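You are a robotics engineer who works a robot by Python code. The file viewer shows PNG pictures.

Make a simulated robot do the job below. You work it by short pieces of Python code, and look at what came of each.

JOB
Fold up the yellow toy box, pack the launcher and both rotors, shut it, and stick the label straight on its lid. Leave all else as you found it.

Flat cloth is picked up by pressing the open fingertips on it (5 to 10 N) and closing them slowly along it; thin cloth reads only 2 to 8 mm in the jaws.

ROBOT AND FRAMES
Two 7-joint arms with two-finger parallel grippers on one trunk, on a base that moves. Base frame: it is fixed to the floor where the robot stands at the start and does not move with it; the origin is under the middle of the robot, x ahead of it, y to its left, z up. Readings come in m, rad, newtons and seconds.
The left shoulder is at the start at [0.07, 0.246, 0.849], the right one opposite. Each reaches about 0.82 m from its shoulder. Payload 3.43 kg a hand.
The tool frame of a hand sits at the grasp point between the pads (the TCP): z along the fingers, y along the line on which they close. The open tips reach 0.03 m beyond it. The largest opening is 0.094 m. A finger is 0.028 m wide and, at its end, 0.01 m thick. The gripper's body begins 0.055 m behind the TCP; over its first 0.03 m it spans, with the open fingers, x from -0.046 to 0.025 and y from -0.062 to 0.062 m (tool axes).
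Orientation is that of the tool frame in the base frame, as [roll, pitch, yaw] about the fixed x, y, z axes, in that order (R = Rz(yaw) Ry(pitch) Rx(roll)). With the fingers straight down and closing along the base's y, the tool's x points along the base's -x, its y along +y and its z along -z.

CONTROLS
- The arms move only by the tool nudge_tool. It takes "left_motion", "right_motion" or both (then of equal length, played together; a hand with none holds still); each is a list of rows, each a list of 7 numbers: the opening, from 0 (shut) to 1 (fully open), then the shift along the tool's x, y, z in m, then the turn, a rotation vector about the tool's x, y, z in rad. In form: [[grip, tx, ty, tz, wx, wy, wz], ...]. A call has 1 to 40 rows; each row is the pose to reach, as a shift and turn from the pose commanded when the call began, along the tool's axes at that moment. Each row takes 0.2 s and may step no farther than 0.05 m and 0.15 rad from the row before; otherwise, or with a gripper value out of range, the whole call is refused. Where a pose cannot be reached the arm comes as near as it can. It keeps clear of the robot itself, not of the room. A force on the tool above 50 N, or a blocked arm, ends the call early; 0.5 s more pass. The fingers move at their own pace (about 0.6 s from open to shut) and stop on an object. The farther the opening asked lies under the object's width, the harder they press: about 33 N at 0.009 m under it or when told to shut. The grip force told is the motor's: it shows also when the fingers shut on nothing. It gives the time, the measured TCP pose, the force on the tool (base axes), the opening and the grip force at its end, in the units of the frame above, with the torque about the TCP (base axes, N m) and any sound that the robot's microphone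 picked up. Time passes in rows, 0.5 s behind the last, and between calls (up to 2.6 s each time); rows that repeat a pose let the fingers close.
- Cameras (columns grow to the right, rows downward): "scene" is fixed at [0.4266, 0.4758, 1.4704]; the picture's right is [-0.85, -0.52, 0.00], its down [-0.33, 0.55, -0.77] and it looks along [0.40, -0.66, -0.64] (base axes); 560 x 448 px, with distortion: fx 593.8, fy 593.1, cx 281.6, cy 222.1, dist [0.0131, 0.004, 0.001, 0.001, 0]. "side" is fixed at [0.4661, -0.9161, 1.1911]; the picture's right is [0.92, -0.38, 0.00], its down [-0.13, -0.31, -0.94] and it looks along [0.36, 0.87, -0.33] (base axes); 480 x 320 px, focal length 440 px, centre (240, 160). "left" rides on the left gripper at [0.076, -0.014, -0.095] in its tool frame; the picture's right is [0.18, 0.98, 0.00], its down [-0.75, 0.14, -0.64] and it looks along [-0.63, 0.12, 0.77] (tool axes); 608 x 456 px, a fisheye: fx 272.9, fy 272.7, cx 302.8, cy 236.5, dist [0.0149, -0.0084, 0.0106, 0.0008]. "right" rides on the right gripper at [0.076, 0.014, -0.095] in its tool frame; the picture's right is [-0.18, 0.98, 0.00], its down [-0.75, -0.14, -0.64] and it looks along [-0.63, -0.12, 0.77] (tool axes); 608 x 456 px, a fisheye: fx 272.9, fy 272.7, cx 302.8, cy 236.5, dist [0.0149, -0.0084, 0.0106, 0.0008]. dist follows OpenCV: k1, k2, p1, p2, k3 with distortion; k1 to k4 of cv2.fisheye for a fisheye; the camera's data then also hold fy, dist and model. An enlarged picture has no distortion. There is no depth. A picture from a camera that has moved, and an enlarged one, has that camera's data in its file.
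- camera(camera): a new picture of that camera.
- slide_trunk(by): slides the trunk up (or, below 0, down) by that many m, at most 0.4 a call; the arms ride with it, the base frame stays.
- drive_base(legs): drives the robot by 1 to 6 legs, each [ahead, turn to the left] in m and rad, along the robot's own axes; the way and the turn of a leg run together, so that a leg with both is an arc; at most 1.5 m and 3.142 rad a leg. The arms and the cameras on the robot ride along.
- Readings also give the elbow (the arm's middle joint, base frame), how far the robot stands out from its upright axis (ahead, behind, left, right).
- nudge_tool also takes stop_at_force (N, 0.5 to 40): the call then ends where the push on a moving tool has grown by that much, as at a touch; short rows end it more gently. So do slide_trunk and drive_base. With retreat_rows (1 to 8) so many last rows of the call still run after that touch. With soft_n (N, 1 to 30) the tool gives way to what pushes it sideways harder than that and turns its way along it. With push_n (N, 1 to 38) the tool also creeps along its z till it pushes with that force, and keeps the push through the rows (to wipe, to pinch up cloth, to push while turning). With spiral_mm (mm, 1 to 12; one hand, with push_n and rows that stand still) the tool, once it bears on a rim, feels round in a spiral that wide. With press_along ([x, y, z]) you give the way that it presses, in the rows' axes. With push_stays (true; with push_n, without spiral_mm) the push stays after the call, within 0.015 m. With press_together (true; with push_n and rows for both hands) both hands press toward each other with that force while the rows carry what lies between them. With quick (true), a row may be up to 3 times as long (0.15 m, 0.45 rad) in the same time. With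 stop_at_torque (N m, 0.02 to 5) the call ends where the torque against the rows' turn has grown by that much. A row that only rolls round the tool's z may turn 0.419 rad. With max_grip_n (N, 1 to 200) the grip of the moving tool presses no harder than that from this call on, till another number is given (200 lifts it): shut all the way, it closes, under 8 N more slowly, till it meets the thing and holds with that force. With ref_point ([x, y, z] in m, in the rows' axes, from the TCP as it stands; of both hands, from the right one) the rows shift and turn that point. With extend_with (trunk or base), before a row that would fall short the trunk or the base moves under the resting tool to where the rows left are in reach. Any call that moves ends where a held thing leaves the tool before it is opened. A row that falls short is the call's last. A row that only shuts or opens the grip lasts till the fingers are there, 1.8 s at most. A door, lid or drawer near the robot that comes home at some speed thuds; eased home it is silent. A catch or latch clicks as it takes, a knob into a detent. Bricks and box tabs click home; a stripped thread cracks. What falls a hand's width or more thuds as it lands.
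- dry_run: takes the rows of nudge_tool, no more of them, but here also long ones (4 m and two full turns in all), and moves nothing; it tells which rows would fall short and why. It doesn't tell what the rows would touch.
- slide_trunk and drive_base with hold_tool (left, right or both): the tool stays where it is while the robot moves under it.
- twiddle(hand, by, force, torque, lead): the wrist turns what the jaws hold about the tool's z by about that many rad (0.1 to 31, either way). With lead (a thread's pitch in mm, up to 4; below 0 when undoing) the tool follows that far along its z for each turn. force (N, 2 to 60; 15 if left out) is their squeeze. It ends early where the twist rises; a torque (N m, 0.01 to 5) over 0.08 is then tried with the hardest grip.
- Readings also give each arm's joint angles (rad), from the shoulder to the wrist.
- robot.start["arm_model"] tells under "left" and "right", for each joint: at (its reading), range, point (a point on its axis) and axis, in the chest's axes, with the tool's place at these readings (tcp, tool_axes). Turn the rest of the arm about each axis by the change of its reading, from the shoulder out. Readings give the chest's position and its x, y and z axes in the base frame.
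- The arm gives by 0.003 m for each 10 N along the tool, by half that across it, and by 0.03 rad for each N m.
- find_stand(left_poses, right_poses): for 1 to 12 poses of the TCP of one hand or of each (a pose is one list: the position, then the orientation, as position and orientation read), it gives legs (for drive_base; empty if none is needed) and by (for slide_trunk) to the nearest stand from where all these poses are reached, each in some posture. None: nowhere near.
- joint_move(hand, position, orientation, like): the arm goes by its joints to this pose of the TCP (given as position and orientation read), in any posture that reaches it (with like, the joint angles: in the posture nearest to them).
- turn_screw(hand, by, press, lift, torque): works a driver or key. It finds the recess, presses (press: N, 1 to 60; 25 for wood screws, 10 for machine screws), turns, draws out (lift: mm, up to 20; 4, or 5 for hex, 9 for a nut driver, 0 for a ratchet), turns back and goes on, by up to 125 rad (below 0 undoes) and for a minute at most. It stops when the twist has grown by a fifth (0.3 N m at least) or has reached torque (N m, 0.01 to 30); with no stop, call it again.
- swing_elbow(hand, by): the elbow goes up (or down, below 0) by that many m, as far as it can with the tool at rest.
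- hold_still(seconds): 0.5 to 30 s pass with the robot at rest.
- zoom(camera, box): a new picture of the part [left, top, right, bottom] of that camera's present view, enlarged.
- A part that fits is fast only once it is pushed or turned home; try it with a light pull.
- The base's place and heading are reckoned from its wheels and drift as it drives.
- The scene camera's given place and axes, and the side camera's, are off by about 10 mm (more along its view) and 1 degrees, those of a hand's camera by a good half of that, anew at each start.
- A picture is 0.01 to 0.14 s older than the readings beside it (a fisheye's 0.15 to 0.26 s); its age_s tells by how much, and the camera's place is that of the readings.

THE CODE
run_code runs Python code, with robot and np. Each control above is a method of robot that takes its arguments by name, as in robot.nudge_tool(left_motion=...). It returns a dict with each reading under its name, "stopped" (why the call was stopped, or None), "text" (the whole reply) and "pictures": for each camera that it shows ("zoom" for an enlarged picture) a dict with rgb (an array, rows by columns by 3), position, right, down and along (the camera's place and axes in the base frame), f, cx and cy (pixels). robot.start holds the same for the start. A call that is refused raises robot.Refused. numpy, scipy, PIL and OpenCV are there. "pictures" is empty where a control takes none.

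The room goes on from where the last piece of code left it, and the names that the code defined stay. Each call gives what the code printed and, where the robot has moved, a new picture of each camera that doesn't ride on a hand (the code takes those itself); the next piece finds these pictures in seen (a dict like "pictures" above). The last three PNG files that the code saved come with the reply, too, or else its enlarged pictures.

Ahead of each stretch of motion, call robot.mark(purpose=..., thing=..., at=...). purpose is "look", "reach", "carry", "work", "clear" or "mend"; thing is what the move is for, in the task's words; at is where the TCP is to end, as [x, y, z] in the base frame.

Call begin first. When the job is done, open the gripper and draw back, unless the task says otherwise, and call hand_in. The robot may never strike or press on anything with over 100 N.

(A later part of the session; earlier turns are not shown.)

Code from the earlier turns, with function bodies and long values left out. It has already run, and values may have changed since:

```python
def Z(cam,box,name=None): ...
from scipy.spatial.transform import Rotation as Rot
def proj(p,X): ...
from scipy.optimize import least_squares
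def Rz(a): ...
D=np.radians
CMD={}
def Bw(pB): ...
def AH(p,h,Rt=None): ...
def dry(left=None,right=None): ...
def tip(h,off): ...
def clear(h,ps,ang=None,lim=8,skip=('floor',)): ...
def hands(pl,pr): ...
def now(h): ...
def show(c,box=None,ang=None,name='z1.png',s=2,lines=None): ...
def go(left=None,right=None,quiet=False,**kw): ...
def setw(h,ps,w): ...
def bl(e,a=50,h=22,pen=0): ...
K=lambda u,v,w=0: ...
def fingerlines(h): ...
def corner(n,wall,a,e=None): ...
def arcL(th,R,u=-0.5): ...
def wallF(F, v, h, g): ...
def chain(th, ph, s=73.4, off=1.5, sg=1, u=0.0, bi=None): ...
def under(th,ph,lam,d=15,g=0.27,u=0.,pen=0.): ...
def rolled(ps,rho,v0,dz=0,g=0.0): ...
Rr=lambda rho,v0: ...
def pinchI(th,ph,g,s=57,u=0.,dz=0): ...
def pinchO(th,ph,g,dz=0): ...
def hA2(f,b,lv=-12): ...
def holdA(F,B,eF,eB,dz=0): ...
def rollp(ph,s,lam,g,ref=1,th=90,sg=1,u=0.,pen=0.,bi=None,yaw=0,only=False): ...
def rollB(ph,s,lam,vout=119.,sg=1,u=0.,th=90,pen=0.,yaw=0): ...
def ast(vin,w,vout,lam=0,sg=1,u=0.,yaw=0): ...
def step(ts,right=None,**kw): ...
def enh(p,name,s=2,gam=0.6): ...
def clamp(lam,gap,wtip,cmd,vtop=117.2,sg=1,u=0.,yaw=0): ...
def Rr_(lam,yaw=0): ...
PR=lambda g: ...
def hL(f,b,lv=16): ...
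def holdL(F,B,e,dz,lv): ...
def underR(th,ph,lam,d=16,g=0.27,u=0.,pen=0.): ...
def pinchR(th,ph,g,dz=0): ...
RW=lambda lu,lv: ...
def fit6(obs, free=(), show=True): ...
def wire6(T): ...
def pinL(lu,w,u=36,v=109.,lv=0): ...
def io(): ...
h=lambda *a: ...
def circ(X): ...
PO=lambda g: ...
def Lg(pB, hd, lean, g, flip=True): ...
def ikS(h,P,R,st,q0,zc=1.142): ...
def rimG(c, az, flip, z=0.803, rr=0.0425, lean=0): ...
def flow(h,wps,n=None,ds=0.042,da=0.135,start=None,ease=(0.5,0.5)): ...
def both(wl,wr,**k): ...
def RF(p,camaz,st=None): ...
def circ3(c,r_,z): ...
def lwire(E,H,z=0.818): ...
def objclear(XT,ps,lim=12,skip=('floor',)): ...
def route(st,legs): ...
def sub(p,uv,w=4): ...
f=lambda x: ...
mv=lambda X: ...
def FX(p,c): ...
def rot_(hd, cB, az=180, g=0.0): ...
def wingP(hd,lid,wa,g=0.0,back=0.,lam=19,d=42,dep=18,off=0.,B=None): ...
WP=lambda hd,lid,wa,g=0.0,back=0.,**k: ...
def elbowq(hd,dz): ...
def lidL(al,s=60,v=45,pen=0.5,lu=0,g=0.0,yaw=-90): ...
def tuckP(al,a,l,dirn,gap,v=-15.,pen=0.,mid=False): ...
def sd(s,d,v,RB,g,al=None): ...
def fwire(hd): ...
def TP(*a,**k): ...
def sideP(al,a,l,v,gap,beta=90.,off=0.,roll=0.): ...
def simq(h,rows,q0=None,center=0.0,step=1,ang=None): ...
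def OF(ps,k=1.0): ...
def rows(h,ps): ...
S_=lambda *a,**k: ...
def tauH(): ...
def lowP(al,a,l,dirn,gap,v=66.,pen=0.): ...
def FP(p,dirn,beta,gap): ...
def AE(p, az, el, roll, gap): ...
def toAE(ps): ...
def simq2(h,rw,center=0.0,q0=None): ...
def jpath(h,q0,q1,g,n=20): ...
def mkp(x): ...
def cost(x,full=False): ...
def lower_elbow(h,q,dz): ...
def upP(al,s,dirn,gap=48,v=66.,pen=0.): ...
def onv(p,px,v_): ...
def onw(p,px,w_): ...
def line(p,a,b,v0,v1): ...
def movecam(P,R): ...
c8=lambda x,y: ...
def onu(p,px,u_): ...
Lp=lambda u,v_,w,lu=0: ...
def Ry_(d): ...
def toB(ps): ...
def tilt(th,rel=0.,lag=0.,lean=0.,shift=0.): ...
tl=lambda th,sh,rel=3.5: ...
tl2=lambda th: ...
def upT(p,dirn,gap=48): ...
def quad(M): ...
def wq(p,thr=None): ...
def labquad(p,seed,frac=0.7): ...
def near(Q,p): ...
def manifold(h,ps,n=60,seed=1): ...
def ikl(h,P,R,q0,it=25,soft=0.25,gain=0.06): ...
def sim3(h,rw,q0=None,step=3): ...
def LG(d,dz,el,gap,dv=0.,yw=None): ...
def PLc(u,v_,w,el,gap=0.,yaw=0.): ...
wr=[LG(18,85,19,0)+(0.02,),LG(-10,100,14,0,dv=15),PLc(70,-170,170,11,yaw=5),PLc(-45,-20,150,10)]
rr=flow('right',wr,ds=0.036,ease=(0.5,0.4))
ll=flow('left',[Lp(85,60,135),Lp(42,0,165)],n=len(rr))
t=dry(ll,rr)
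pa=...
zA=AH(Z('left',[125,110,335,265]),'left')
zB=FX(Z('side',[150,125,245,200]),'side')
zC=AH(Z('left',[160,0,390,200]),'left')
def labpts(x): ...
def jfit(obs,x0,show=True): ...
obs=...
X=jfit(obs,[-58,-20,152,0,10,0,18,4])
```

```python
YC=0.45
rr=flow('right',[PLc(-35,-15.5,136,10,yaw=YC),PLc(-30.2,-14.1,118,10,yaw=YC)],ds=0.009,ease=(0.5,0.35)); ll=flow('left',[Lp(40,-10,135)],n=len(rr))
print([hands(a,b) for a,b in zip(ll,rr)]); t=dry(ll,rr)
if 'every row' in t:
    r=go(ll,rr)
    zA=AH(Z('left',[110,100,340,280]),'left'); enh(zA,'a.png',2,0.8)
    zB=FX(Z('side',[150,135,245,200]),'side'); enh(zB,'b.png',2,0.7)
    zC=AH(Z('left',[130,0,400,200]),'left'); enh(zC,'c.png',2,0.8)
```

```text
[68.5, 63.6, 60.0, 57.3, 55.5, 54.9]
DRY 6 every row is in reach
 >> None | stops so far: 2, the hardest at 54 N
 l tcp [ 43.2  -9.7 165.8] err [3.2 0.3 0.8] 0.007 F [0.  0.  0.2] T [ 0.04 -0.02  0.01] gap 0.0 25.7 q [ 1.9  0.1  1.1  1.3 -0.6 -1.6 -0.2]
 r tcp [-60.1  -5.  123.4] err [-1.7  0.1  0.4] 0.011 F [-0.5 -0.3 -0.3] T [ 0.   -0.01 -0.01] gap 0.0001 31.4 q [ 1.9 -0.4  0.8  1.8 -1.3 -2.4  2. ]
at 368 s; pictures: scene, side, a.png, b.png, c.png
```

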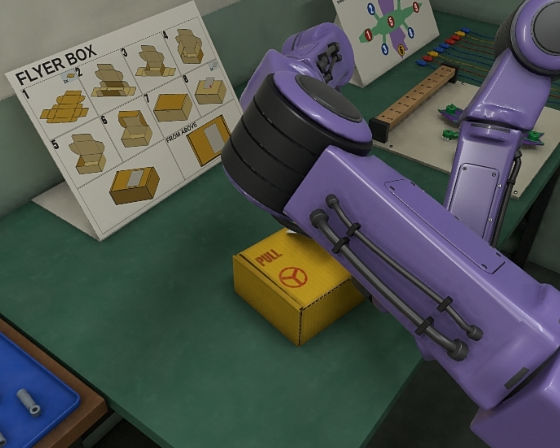

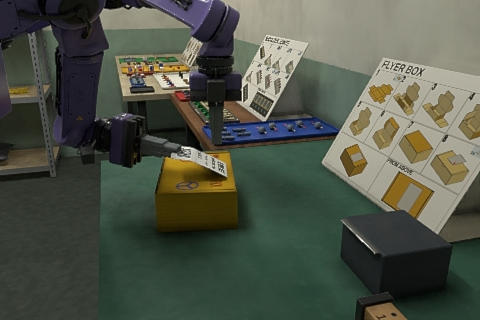

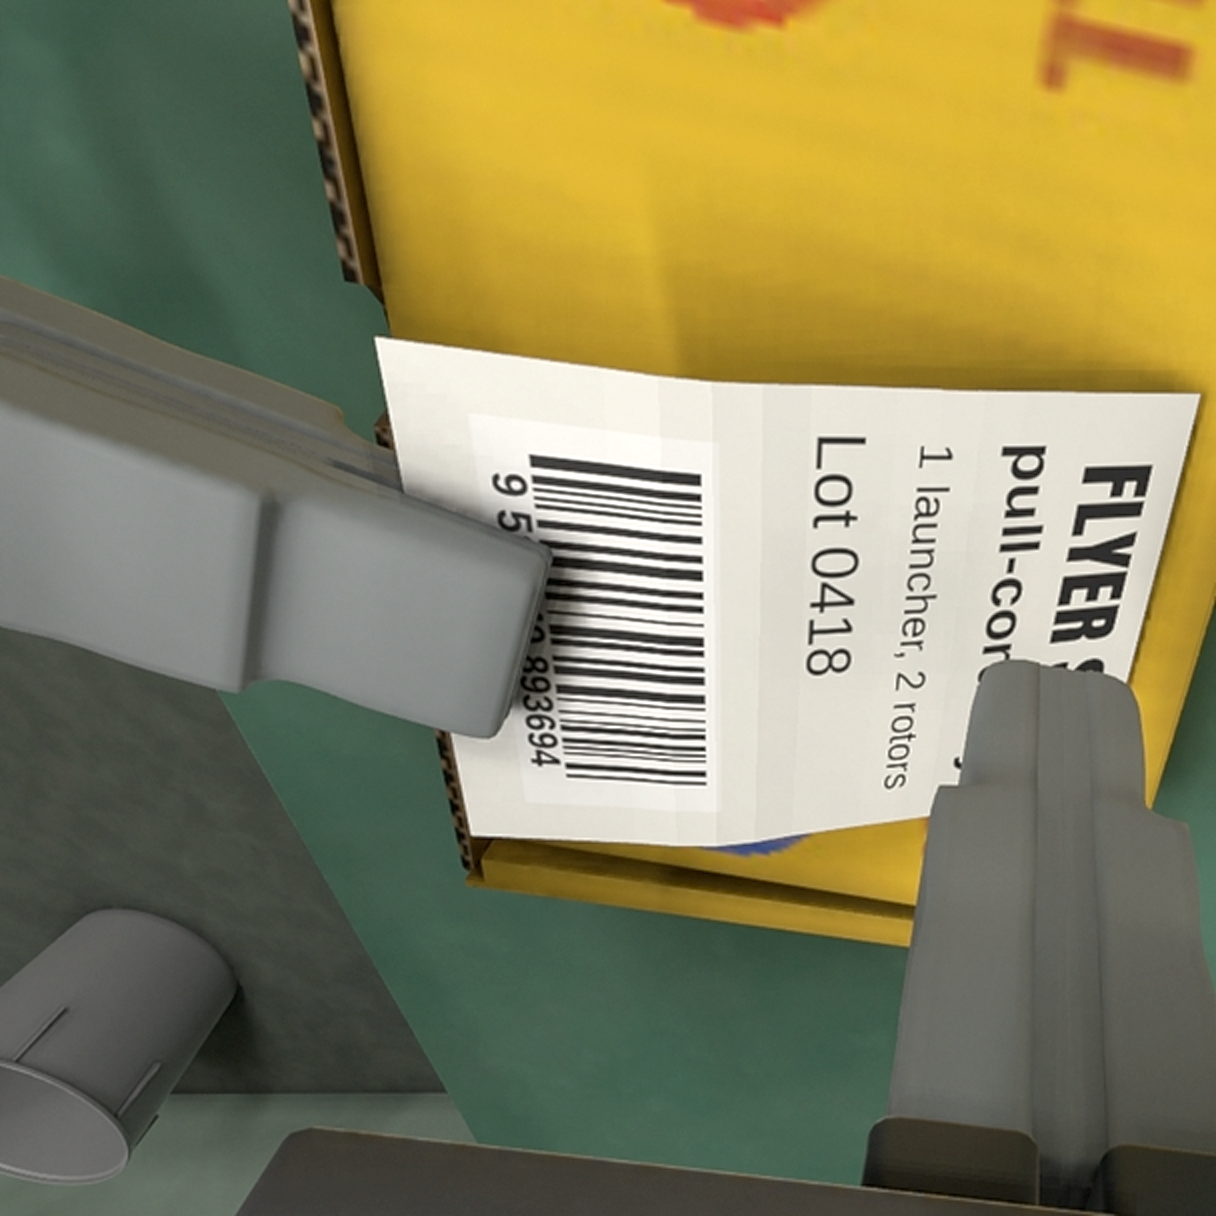

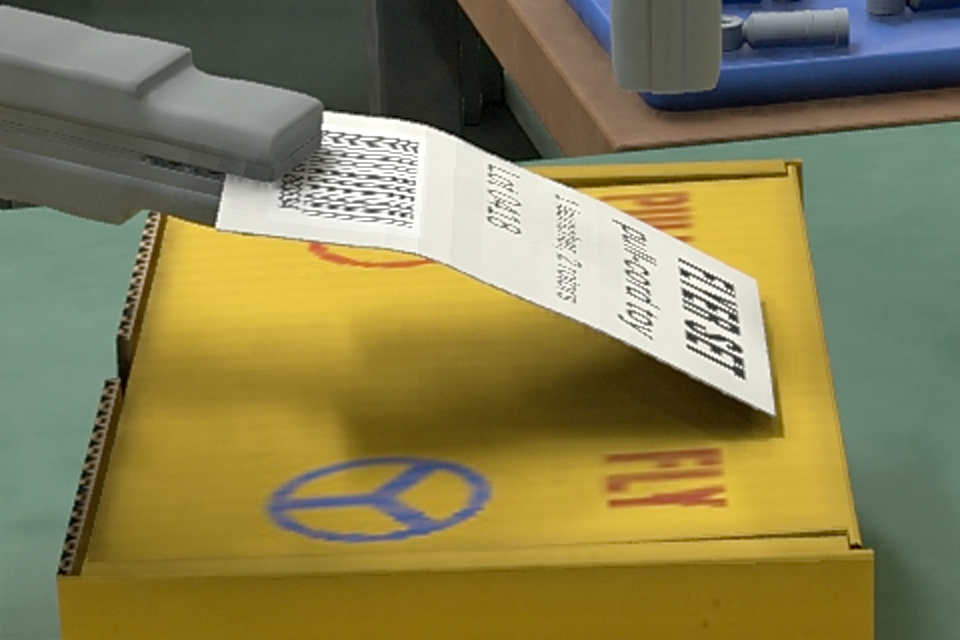

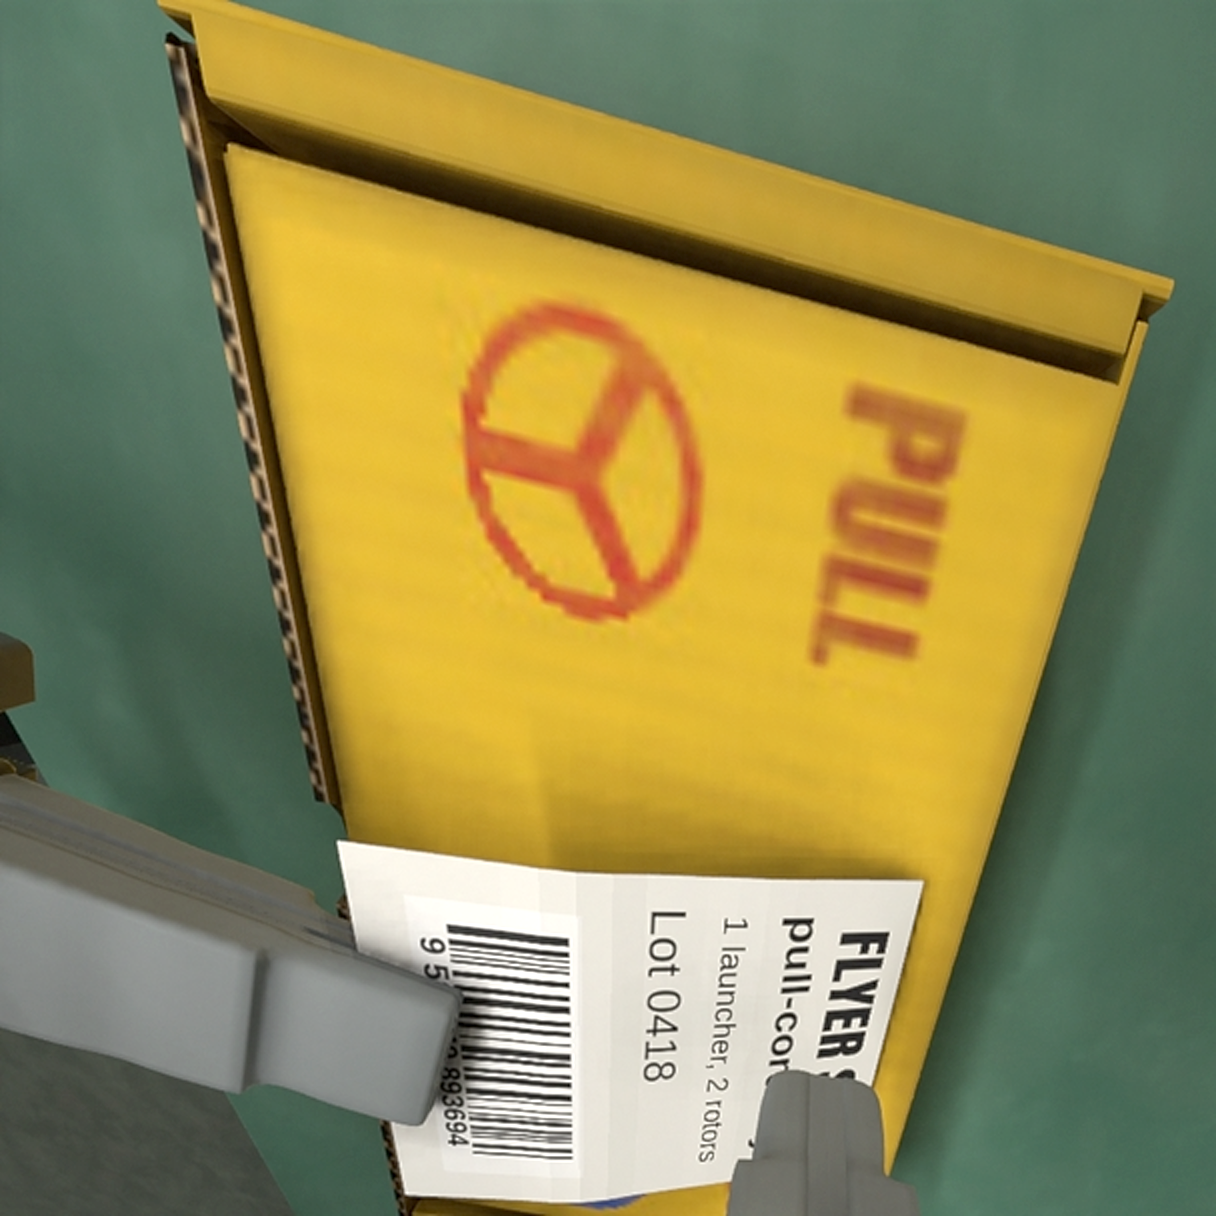

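```python
obs=[('left',zA,'L0',(375,337)),('left',zA,'R0',(472,835)),('left',zA,'L3',(1200,394)),('left',zA,'L1',(712,382)),('left',zA,'R1',(716,846)),('left',zA,'NL',(344,280)),('left',zA,'NR',(374,428)),('left',zA,'FR',(466,884)),
('left',zC,'FL',(159,0)),('left',zC,'BL',(1174,283)),('left',zC,'red',(585,470)),
('side',zB,'BL',(803,161)),('side',zB,'FR',(57,577)),('side',zB,'BR',(874,550)),('side',zB,'R0',(215,229)),('side',zB,'R3',(775,416)),('side',zB,'L3',(756,280)),('side',zB,'R1',(421,252)),('side',zB,'L1',(429,126)),('side',zB,'blue',(383,499)),('side',zB,'NR',(106,380))]
X=jfit(obs,[-48,-18,120,0,8,0,18,8]); P=labpts(X[:8]); Rb=Rz(D(X[10]))
print({k:((v_-[X[8],X[9],0])@Rb).round(1) for k,v_ in P.items()}); print('yaw rel',X[3]-X[10]); print('tip',tip('right',(0,0,30)))
```

```text
label [-46.58 -18.03 119.85   0.3    6.97   0.01  15.65  12.46] sd [0.39 0.41 0.54 0.25 1.36 0.46 3.3  4.25] 
box [ -0.85   3.4    0.32 111.02 -74.25 -16.74  74.06 -16.5  -75.84  72.49] 
cams ['left', 'side'] [ 0.4  0.3 -0.  -0.2 -0.2  2.5  0.1  0.2 -0.1  0.9  0.6 -1.2] 
res [-0.3  0.  -0.2 -0.2  0.3  0.  -0.2  0.2  0.1  0.3  0.2  0.2  0.1 -0.4  0.8  0.4 -0.1 -0.5 -0.4  0.5 -0.   0.   0.  -0.2  0.2 -0.  -0.3 -0.   0.2  0.1  0.2
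  0.  -0.   0.3 -0.  -0.3 -0.  -0.2 -0.  -0.  -0.3 -0.1]
{'L0': array([-45.8,  16.5, 119.9]), 'R0': array([-45.9, -58.9, 119.8]), 'C0': array([-45.8, -21.2, 119.8]), 'L1': array([ -7.8,  16.5, 115.2]), 'R1': array([ -7.8, -58.9, 115.2]), 'C1': array([ -7.8, -21.2, 115.2]), 'L2': array([ 27.6,  16.5, 100.5]), 'R2': array([ 27.6, -58.9, 100.4]), 'C2': array([ 27.6, -21.2, 100.5]), 'L3': array([59. , 16.5, 78.4]), 'R3': array([ 58.9, -58.9,  78.4]), 'C3': array([ 59. , -21.2,  78.4])}
yaw rel -0.027414986300454636
tip [-31.8514 -14.0101 118.7385]
at 368 s; pictures: none, as the robot has not moved
```

```python
seq=[(-31.5,116,10),(-33,113,10),(-35.2,109.6,10),(-37.4,105,10),(-39.4,99,10.2),(-40.9,93,10.5),(-41.7,89,11),(-41.9,87,11)]
rr=[PLc(u,-13.4,w,el,yaw=YC) for u,w,el in seq]; rr+=[rr[-1]]*4
ll=[Lp(39.5-1.5*min(i/6,1),-10-7.5*min(i/6,1),w) for i,w in enumerate((133,129,123,116,108,100,92,85,79,74.5,71.5,70))]
print([hands(a,b) for a,b in zip(ll,rr)][-3:],clear('right',rr[-1],lim=8)); t=dry(ll,rr)
if 'every row' in t:
    robot.mark(purpose="work",thing="label: lay it on the lid and press its far end on",at=rr[-1][0].tolist())
    r=go(ll,rr); print(r.get('heard'),tip('left',(0,0,30)),tip('right',(0,0,30)))
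    pl_=show('left',name='a.png',lines=[]); zB=FX(Z('side',[150,135,245,200]),'side'); enh(zB,'b.png',2,0.7); pa=show('right',name='c.png',lines=[])
```

```text
[58.9, 58.9, 58.9] {'fin+:F': 5.1, 'tip+:lid': 4.6, 'fin+:lid': 4.0, 'fin+:tuck': 6.5}
DRY 12 every row is in reach
 >> None | stops so far: 2, the hardest at 54 N
 l tcp [ 39.2 -18.2 105. ] err [ 1.2 -0.7  5. ] 0.005 F [-0.3  0.5  8.9] T [ 0.05 -0.    0.  ] gap 0.0 26.0 q [ 1.8  0.1  1.1  1.3 -0.7 -1.4 -0.2]
 r tcp [-70.5  -5.2  91.9] err [-0.6 -0.9 -0.5] 0.014 F [ 2.7 -0.  -0.8] T [ 0.03 -0.02  0.02] gap 0.0001 31.1 q [ 1.8 -0.4  0.8  1.8 -1.3 -2.5  2. ]
None [ 39.1189 -18.2813  75.0003] [-42.3765 -14.2461  86.8256]
at 371 s; pictures: scene, side, a.png, b.png, c.png
```

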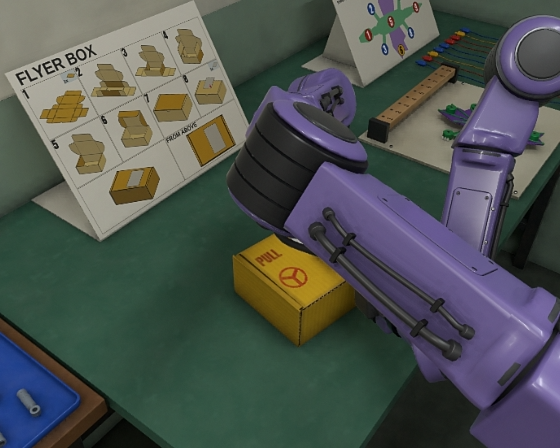

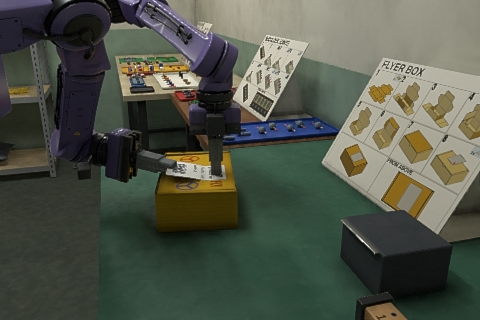

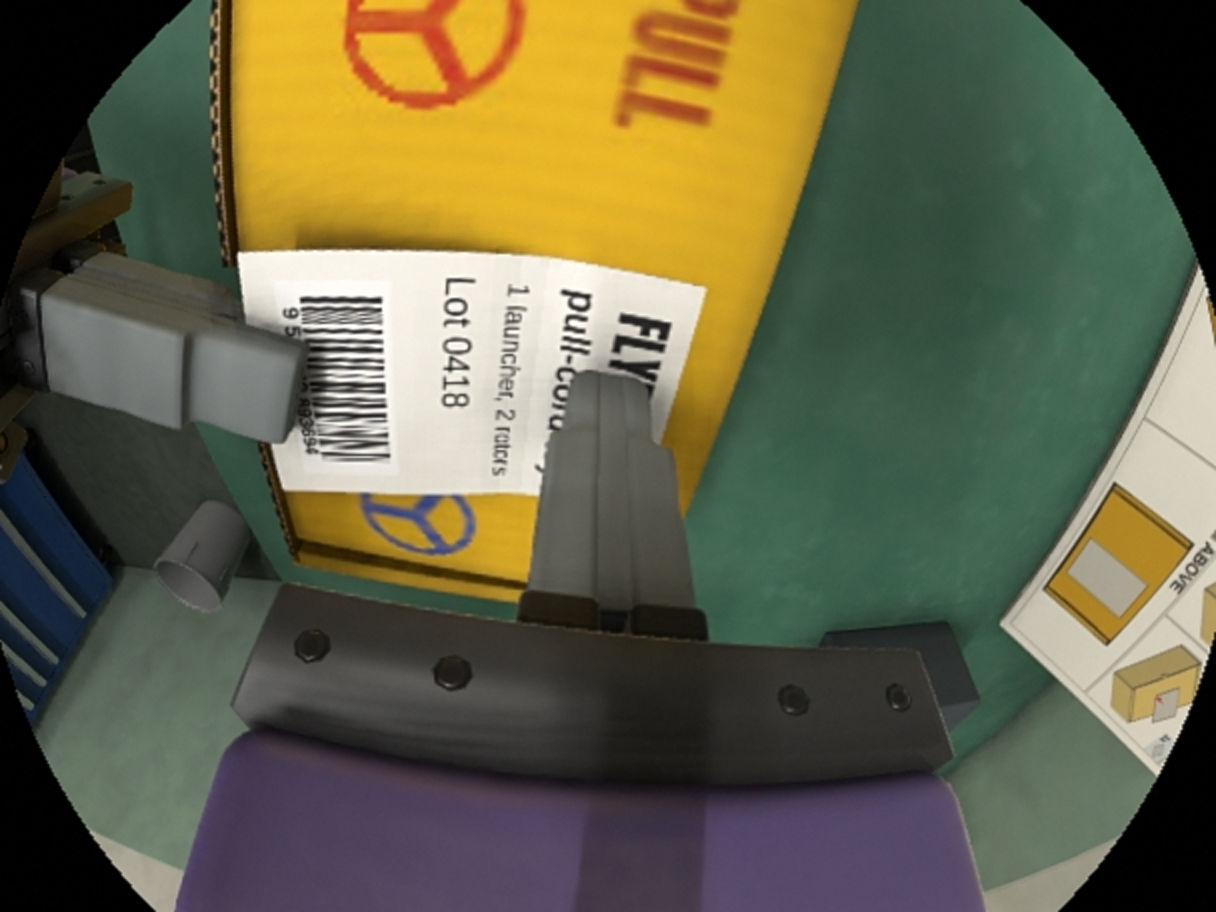

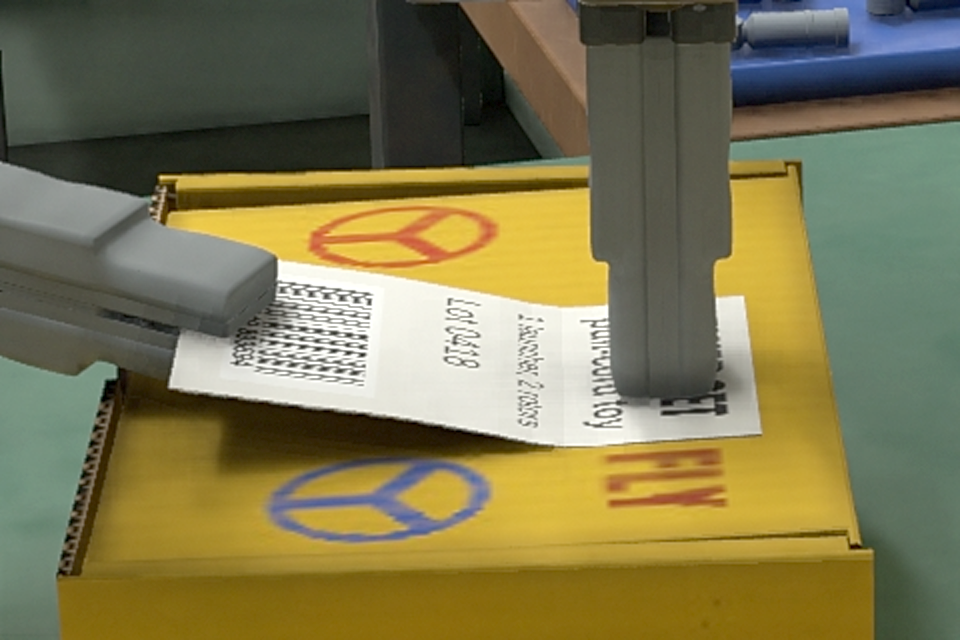

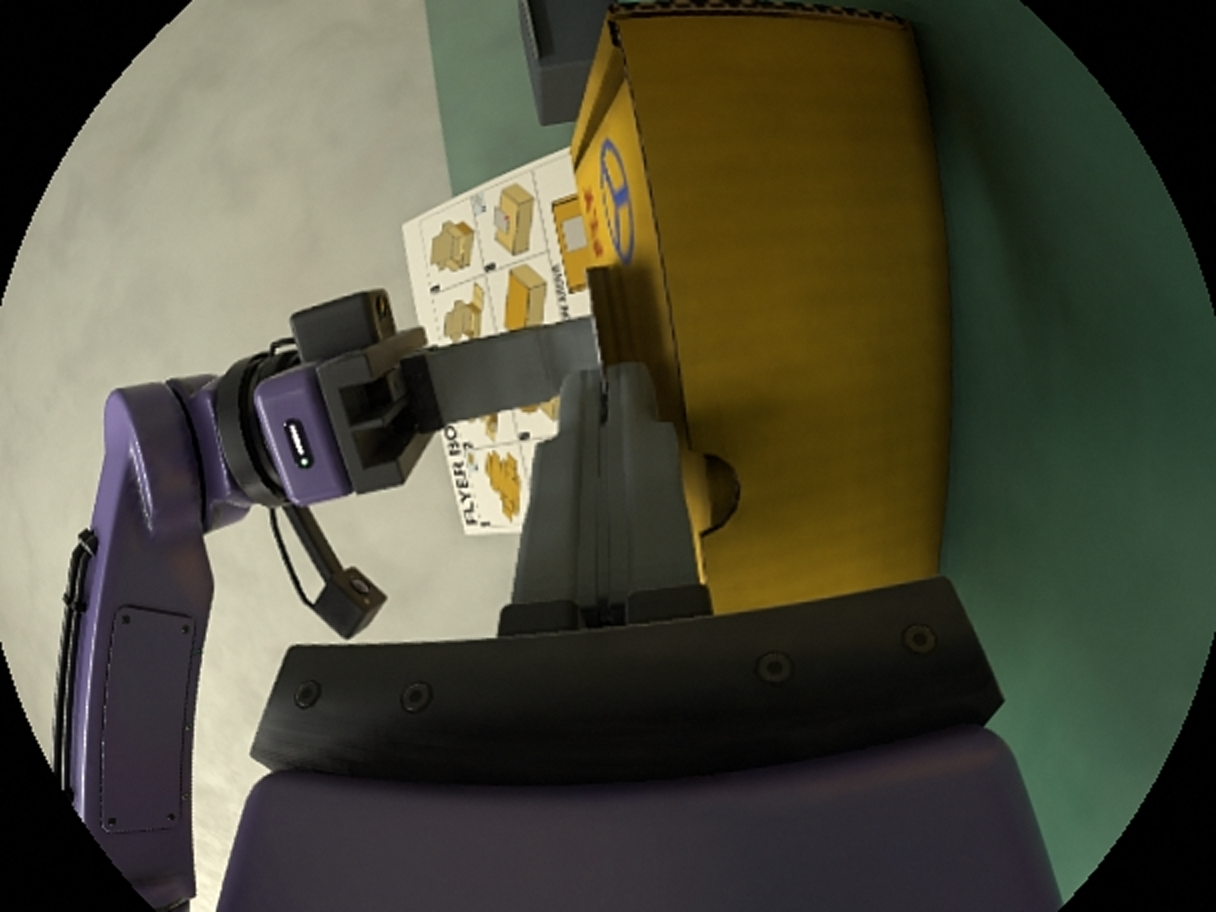

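```python
print('far corners',onw(zB,(762,435),73.8),onw(zB,(745,296),73.8),'box BR/BL',onw(zB,(874,550),74.3),onw(zB,(803,161),74.3))
a0_=PLc(-41.9,-13.4,88,11,gap=7,yaw=YC); a1_=PLc(-42.5,-13.4,90,11,gap=7,yaw=YC)
rr=[a0_,a1_,PLc(-47,-13.4,90.5,11,7),PLc(-55,-14,91,11,7),PLc(-65,-16,92,11,7)]
rr+=flow('right',[PLc(-82,-26,98,13,14,yaw=3)+(0.02,),PLc(-100,-90,130,22,45,yaw=10),PLc(-85,-190,175,34,70,yaw=14)],start=rr[-1],ease=(0.7,0.4))
print([min(list(clear('right',r_,lim=30).values())+[30]) for r_ in rr]); t=dry(right=rr); sim3('right',rr,step=3)
if 'every row' in t:
    robot.mark(purpose="clear",thing="label",at=rr[-1][0].tolist())
    r=go(right=rr); print(r.get('heard'))
    pl_=show('left',name='a.png',lines=[]); zB=FX(Z('side',[150,135,245,200]),'side'); enh(zB,'b.png',2,0.7); pa=show('right',name='c.png',lines=[])
```

```text
far corners [ 55.  -47.7  73.8] [54.6 29.9 73.8] box BR/BL [  73.  -105.5   74.3] [ 71.2 116.8  74.3]
[1.6, 3.6, 4.1, 4.0, 6.7, 6.7, 21.6, 30, 30, 30, 30, 30]
DRY 12 right hand would fall short: row 10, 11, 12 (row 10: joint 4 at its end (1 is at the shoulder); short by 0.023 m and 0.035 rad; the last pose is in reach with the trunk moved by -0.25 m; with extend_with the robot looks for a place from which the rows are in reach)
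   0 [ 1.76 -0.32  0.82  1.79 -1.3  -2.54  2.03] 0.0 0.07 [-156. -157.  373.]
   3 [ 1.74 -0.32  0.85  1.82 -1.2  -2.67  2.13] 0.0 0.06 [-155. -159.  368.]
   6 [ 1.83 -0.25  0.89  2.06 -1.17 -2.66  2.17] 0.0 0.15 [-151. -176.  395.]
   9 [ 1.85  0.32  1.01  2.45 -1.49 -2.52  1.67] 0.0321 0.25 [-133. -337.  406.]
   11 [ 0.45  0.48  2.2   2.45 -2.36 -2.67  0.39] 0.0662 0.95 [-272. -391.  108.]
at 371 s; pictures: scene, side
```

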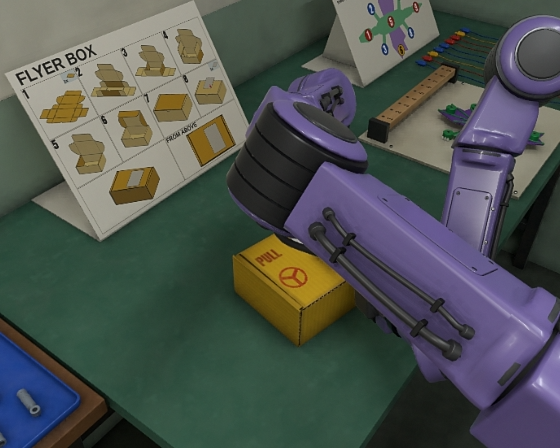

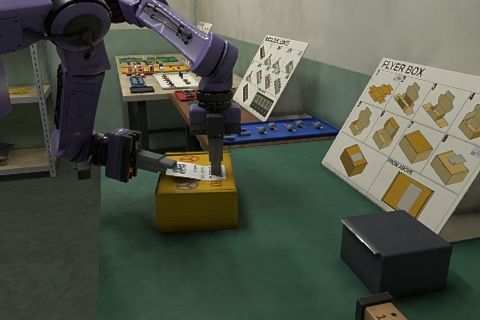

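```python
rr=[a0_,a1_,PLc(-47,-13.4,90.5,11,7),PLc(-55,-14,91,11,7),PLc(-65,-16,92,11,7)]
rr+=flow('right',[PLc(-80,-24,99,14,14,yaw=2)+(0.02,),AE((-84,-85,135),-14,32,0,45),AE((-45,-205,175),-12,52,0,75)],start=rr[-1],ease=(0.7,0.4))
print([min(list(clear('right',r_,lim=30).values())+[30]) for r_ in rr],min(hands(now('left'),r_) for r_ in rr)); t=dry(right=rr); sim3('right',rr,step=3)
if 'every row' in t:
    robot.mark(purpose="clear",thing="label",at=rr[-1][0].tolist())
    r=go(right=rr); print(r.get('heard'))
    pl_=show('left',name='a.png',lines=[]); zB=FX(Z('side',[150,135,245,200]),'side'); enh(zB,'b.png',2,0.7); pa=show('right',name='c.png',lines=[])
```

```text
[1.6, 3.6, 4.1, 4.0, 6.7, 8.4, 20.4, 30, 30, 30, 30, 30, 30] 58.0
DRY 13 every row is in reach
   0 [ 1.76 -0.32  0.82  1.79 -1.3  -2.54  2.03] 0.0 0.07 [-156. -157.  373.]
   3 [ 1.74 -0.32  0.85  1.82 -1.2  -2.67  2.13] 0.0 0.06 [-155. -159.  368.]
   6 [ 1.81 -0.19  0.95  2.05 -1.18 -2.64  2.12] 0.0 0.13 [-144. -191.  391.]
   9 [ 1.66  0.51  1.3   2.42 -1.46 -2.46  1.55] 0.0 0.26 [-139. -386.  359.]
   12 [ 1.58  1.03  1.59  2.48 -1.5  -2.08  0.83] 0.0 0.31 [-221. -510.  343.]
 >> None | stops so far: 2, the hardest at 54 N
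 l tcp [ 39.2 -18.3 105. ] err [ 1.2 -0.8  5. ] 0.004 F [-0.3  0.9  9.5] T [ 0.05 -0.09  0.01] gap 0.0 25.7 q [ 1.8  0.1  1.1  1.3 -0.7 -1.4 -0.2]
 r tcp [ -66.4 -202.6  199.2] err [-3.3 -1.5  0.6] 0.008 F [-0.1  0.3 -0.1] T [0.01 0.01 0.  ] gap 0.0755 0.0 q [ 1.8  1.   1.4  2.5 -1.5 -1.9  0.8]
None
at 374 s; pictures: scene, side, a.png, b.png, c.png
```

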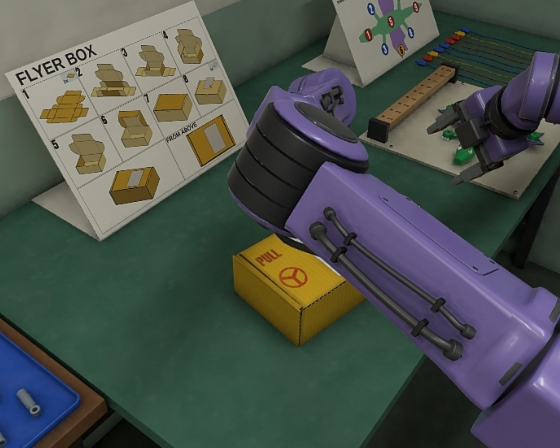

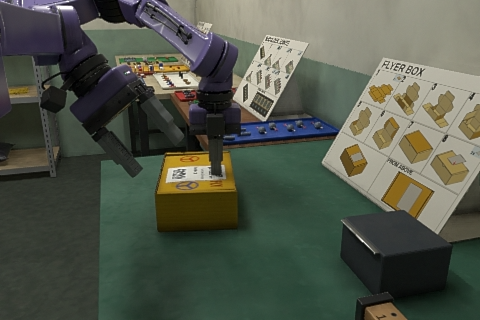

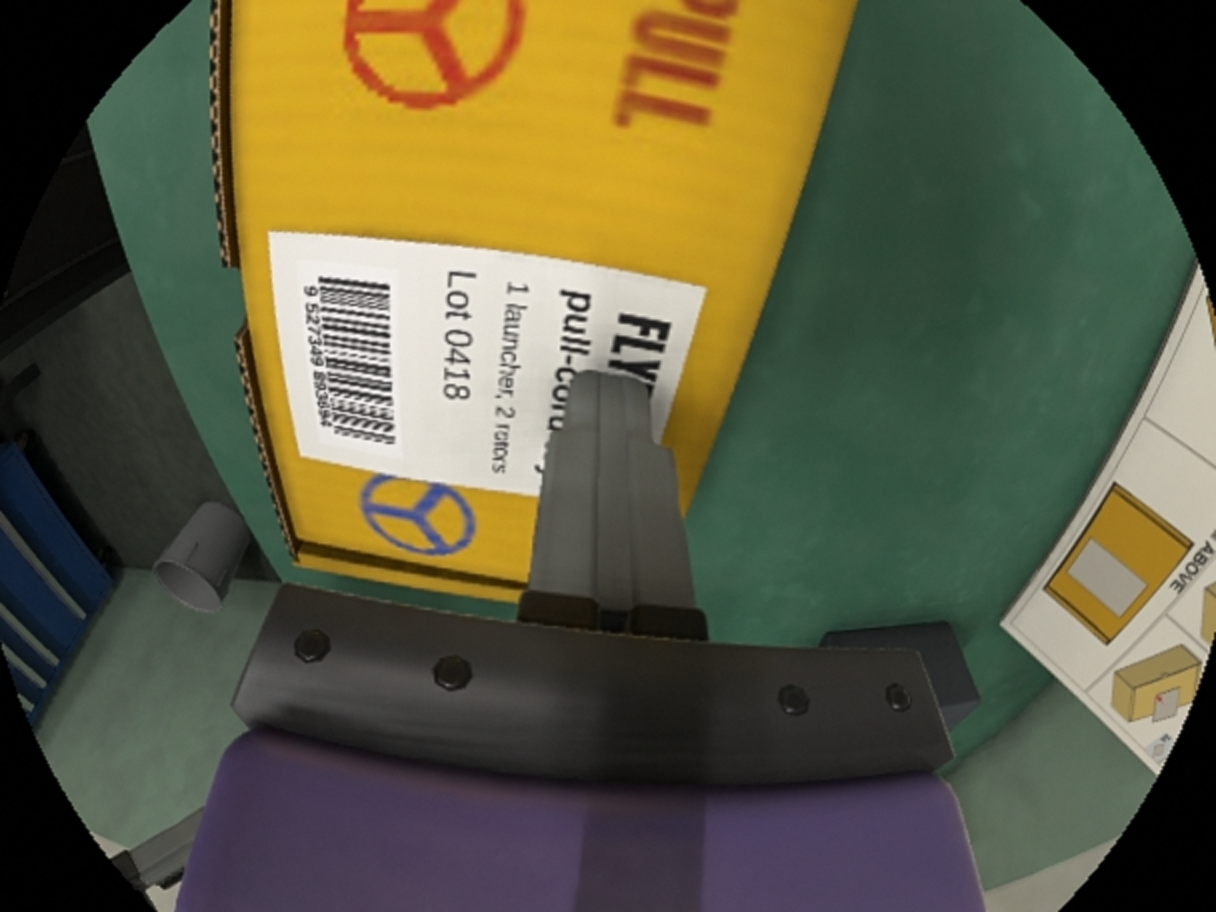

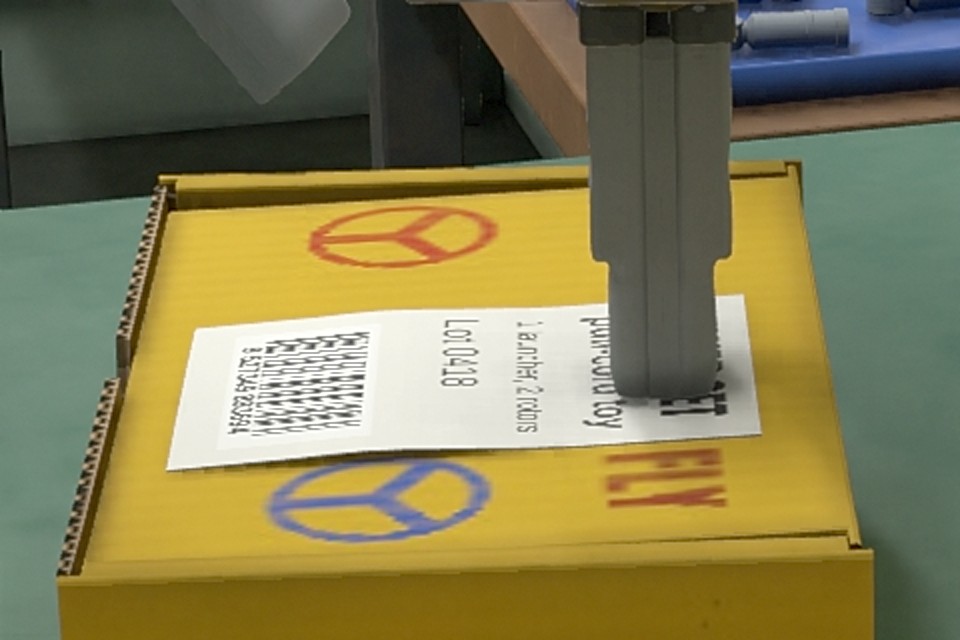

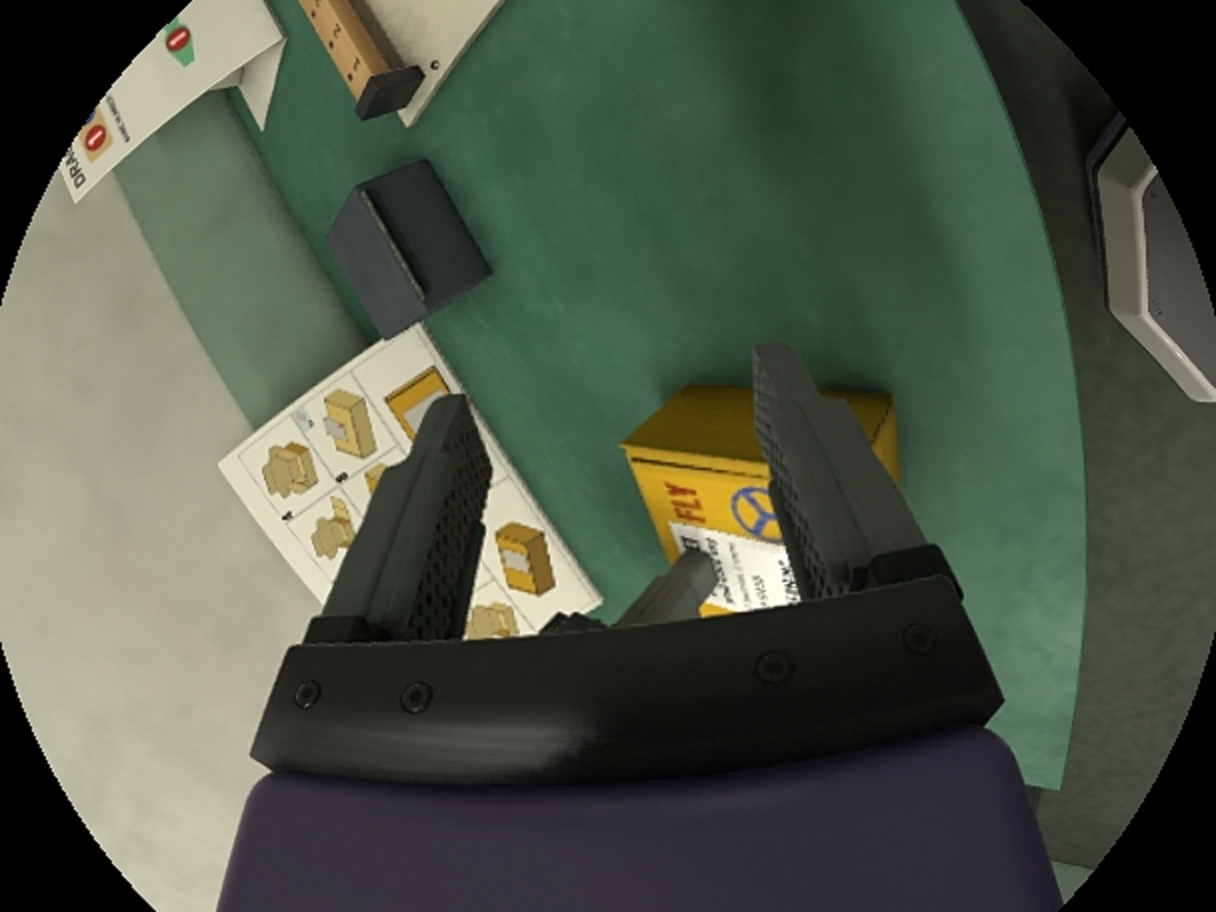

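```python
V0=-17.5
pts=[(37,76),(30,83),(14,84),(4,80),(2,74),(2,70),(2,68.5),(2,68.5),(1,75),(-7,82),(-24,83),(-34,79),(-36,73),(-36,69),(-36,67.5),(-36,67.5)]
ll=[Lp(u,V0,w) for u,w in pts]; t=dry(left=ll)
if 'every row' in t:
    robot.mark(purpose="work",thing="label: press it down along its length",at=ll[-1][0].tolist())
    r=go(left=ll[:8]); print(r.get('heard'),tip('left',(0,0,30)))
    r=go(left=ll[8:]); print(r.get('heard'),tip('left',(0,0,30)))
    pl_=show('left',name='a.png',lines=[]); zB=FX(Z('side',[150,135,245,200]),'side'); enh(zB,'b.png',2,0.7)
```

```text
DRY 16 every row is in reach
 >> None | stops so far: 2, the hardest at 54 N
 l tcp [  1.3 -19.2 102.3] err [-0.7 -1.7  3.8] 0.005 F [0.5 0.2 8.1] T [ 0.04 -0.06  0.01] gap 0.0 25.8 q [ 1.9  0.2  1.   1.5 -0.8 -1.4 -0.1]
 r tcp [ -66.  -202.6  199. ] err [-3.  -1.5  0.4] 0.008 F [ 0.7  0.1 -0.5] T [ 0.02 -0.02  0.  ] gap 0.0755 0.0 q [ 1.8  1.   1.3  2.5 -1.5 -1.9  0.8]
None [  1.2695 -19.3237  72.3003]
 >> None | stops so far: 2, the hardest at 54 N
 l tcp [-35.6 -18.3 103. ] err [ 0.4 -0.8  5.5] 0.006 F [0.8 0.1 7.7] T [ 0.02 -0.03  0.02] gap 0.0 26.1 q [ 1.9  0.2  1.   1.6 -0.8 -1.3 -0. ]
 r tcp [ -66.2 -202.6  199.2] err [-3.1 -1.4  0.6] 0.008 F [0.  0.  0.3] T [-0.01  0.02 -0.02] gap 0.0755 0.2 q [ 1.8  1.   1.4  2.5 -1.5 -1.9  0.8]
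None [-35.7308 -18.434   73.0006]
at 378 s; pictures: scene, side, a.png, b.png
```

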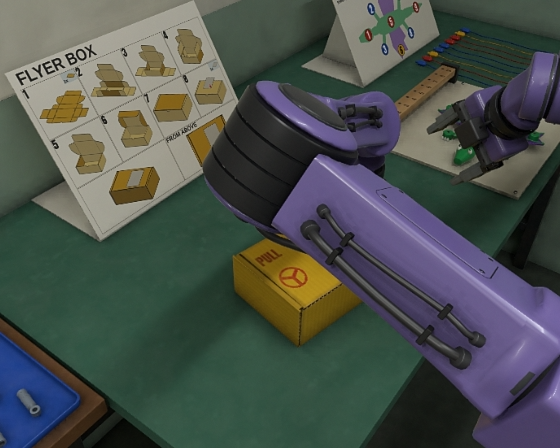

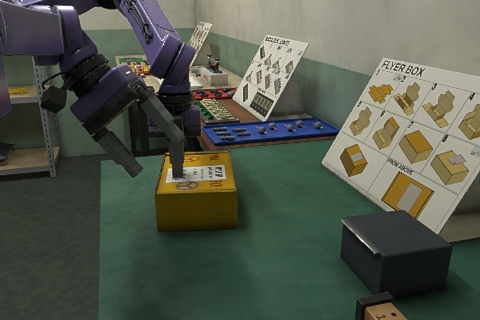

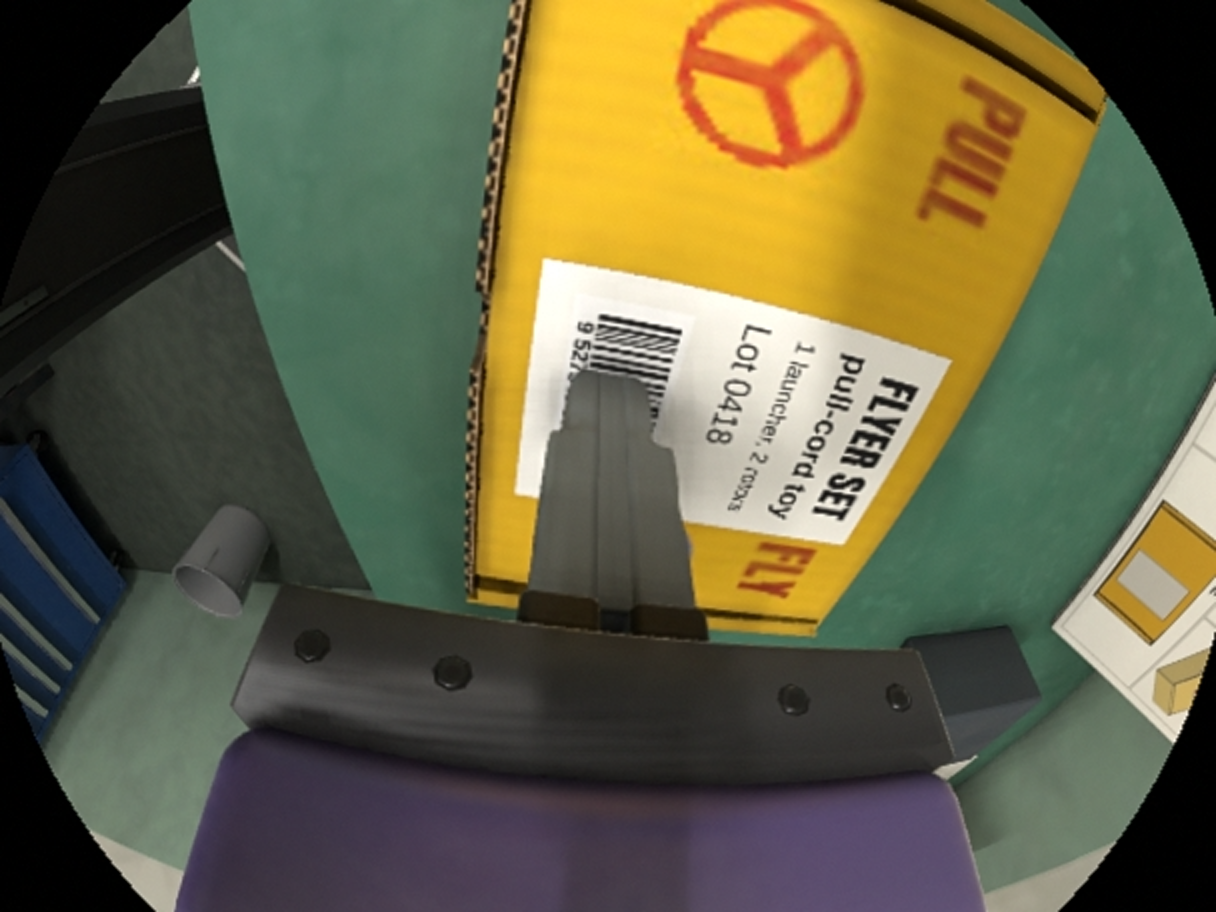

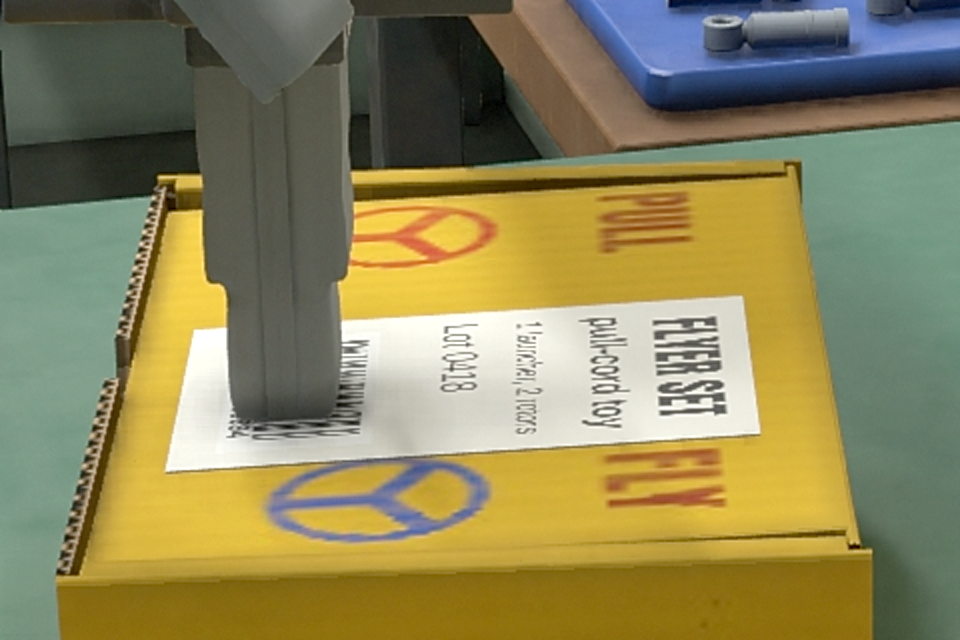

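```python
ll=flow('left',[Lp(-36,V0,95)+(0.018,),(*Lp(-28,20,165)[:2],0.5),(*Lp(-20,105,215)[:2],1.0)],ease=(0.5,0.4))
rr=[(*CMD['right'],1.0)]*len(ll); t=dry(ll,rr)
if 'every row' in t:
    robot.mark(purpose="clear",thing="yellow toy box with its label",at=ll[-1][0].tolist())
    r=go(ll,rr); print(r.get('heard'))
    zA=AH(Z('left',[190,140,400,350]),'left'); enh(zA,'a.png',2,0.8); zB=FX(Z('side',[140,135,255,240]),'side'); enh(zB,'b.png',2,0.7); zD=FX(Z('scene',[222,205,392,355]),'scene'); enh(zD,'c.png',2,0.7)
```

```text
DRY 7 every row is in reach
 >> None | stops so far: 2, the hardest at 54 N
 l tcp [-19.4 105.2 245.9] err [0.6 0.2 0.9] 0.009 F [ 0.2  0.3 -0.3] T [-0.01 -0.   -0.04] gap 0.0935 0.0 q [ 2.2  0.6  1.1  1.7 -0.5 -1.7 -0.2]
 r tcp [ -65.1 -203.2  197.8] err [-2.1 -2.  -0.8] 0.008 F [0.3 0.  0.6] T [ 0.01  0.03 -0.01] gap 0.0937 0.0 q [ 1.8  1.   1.4  2.5 -1.5 -1.9  0.8]
None
at 379 s; pictures: scene, side, a.png, b.png, c.png
```

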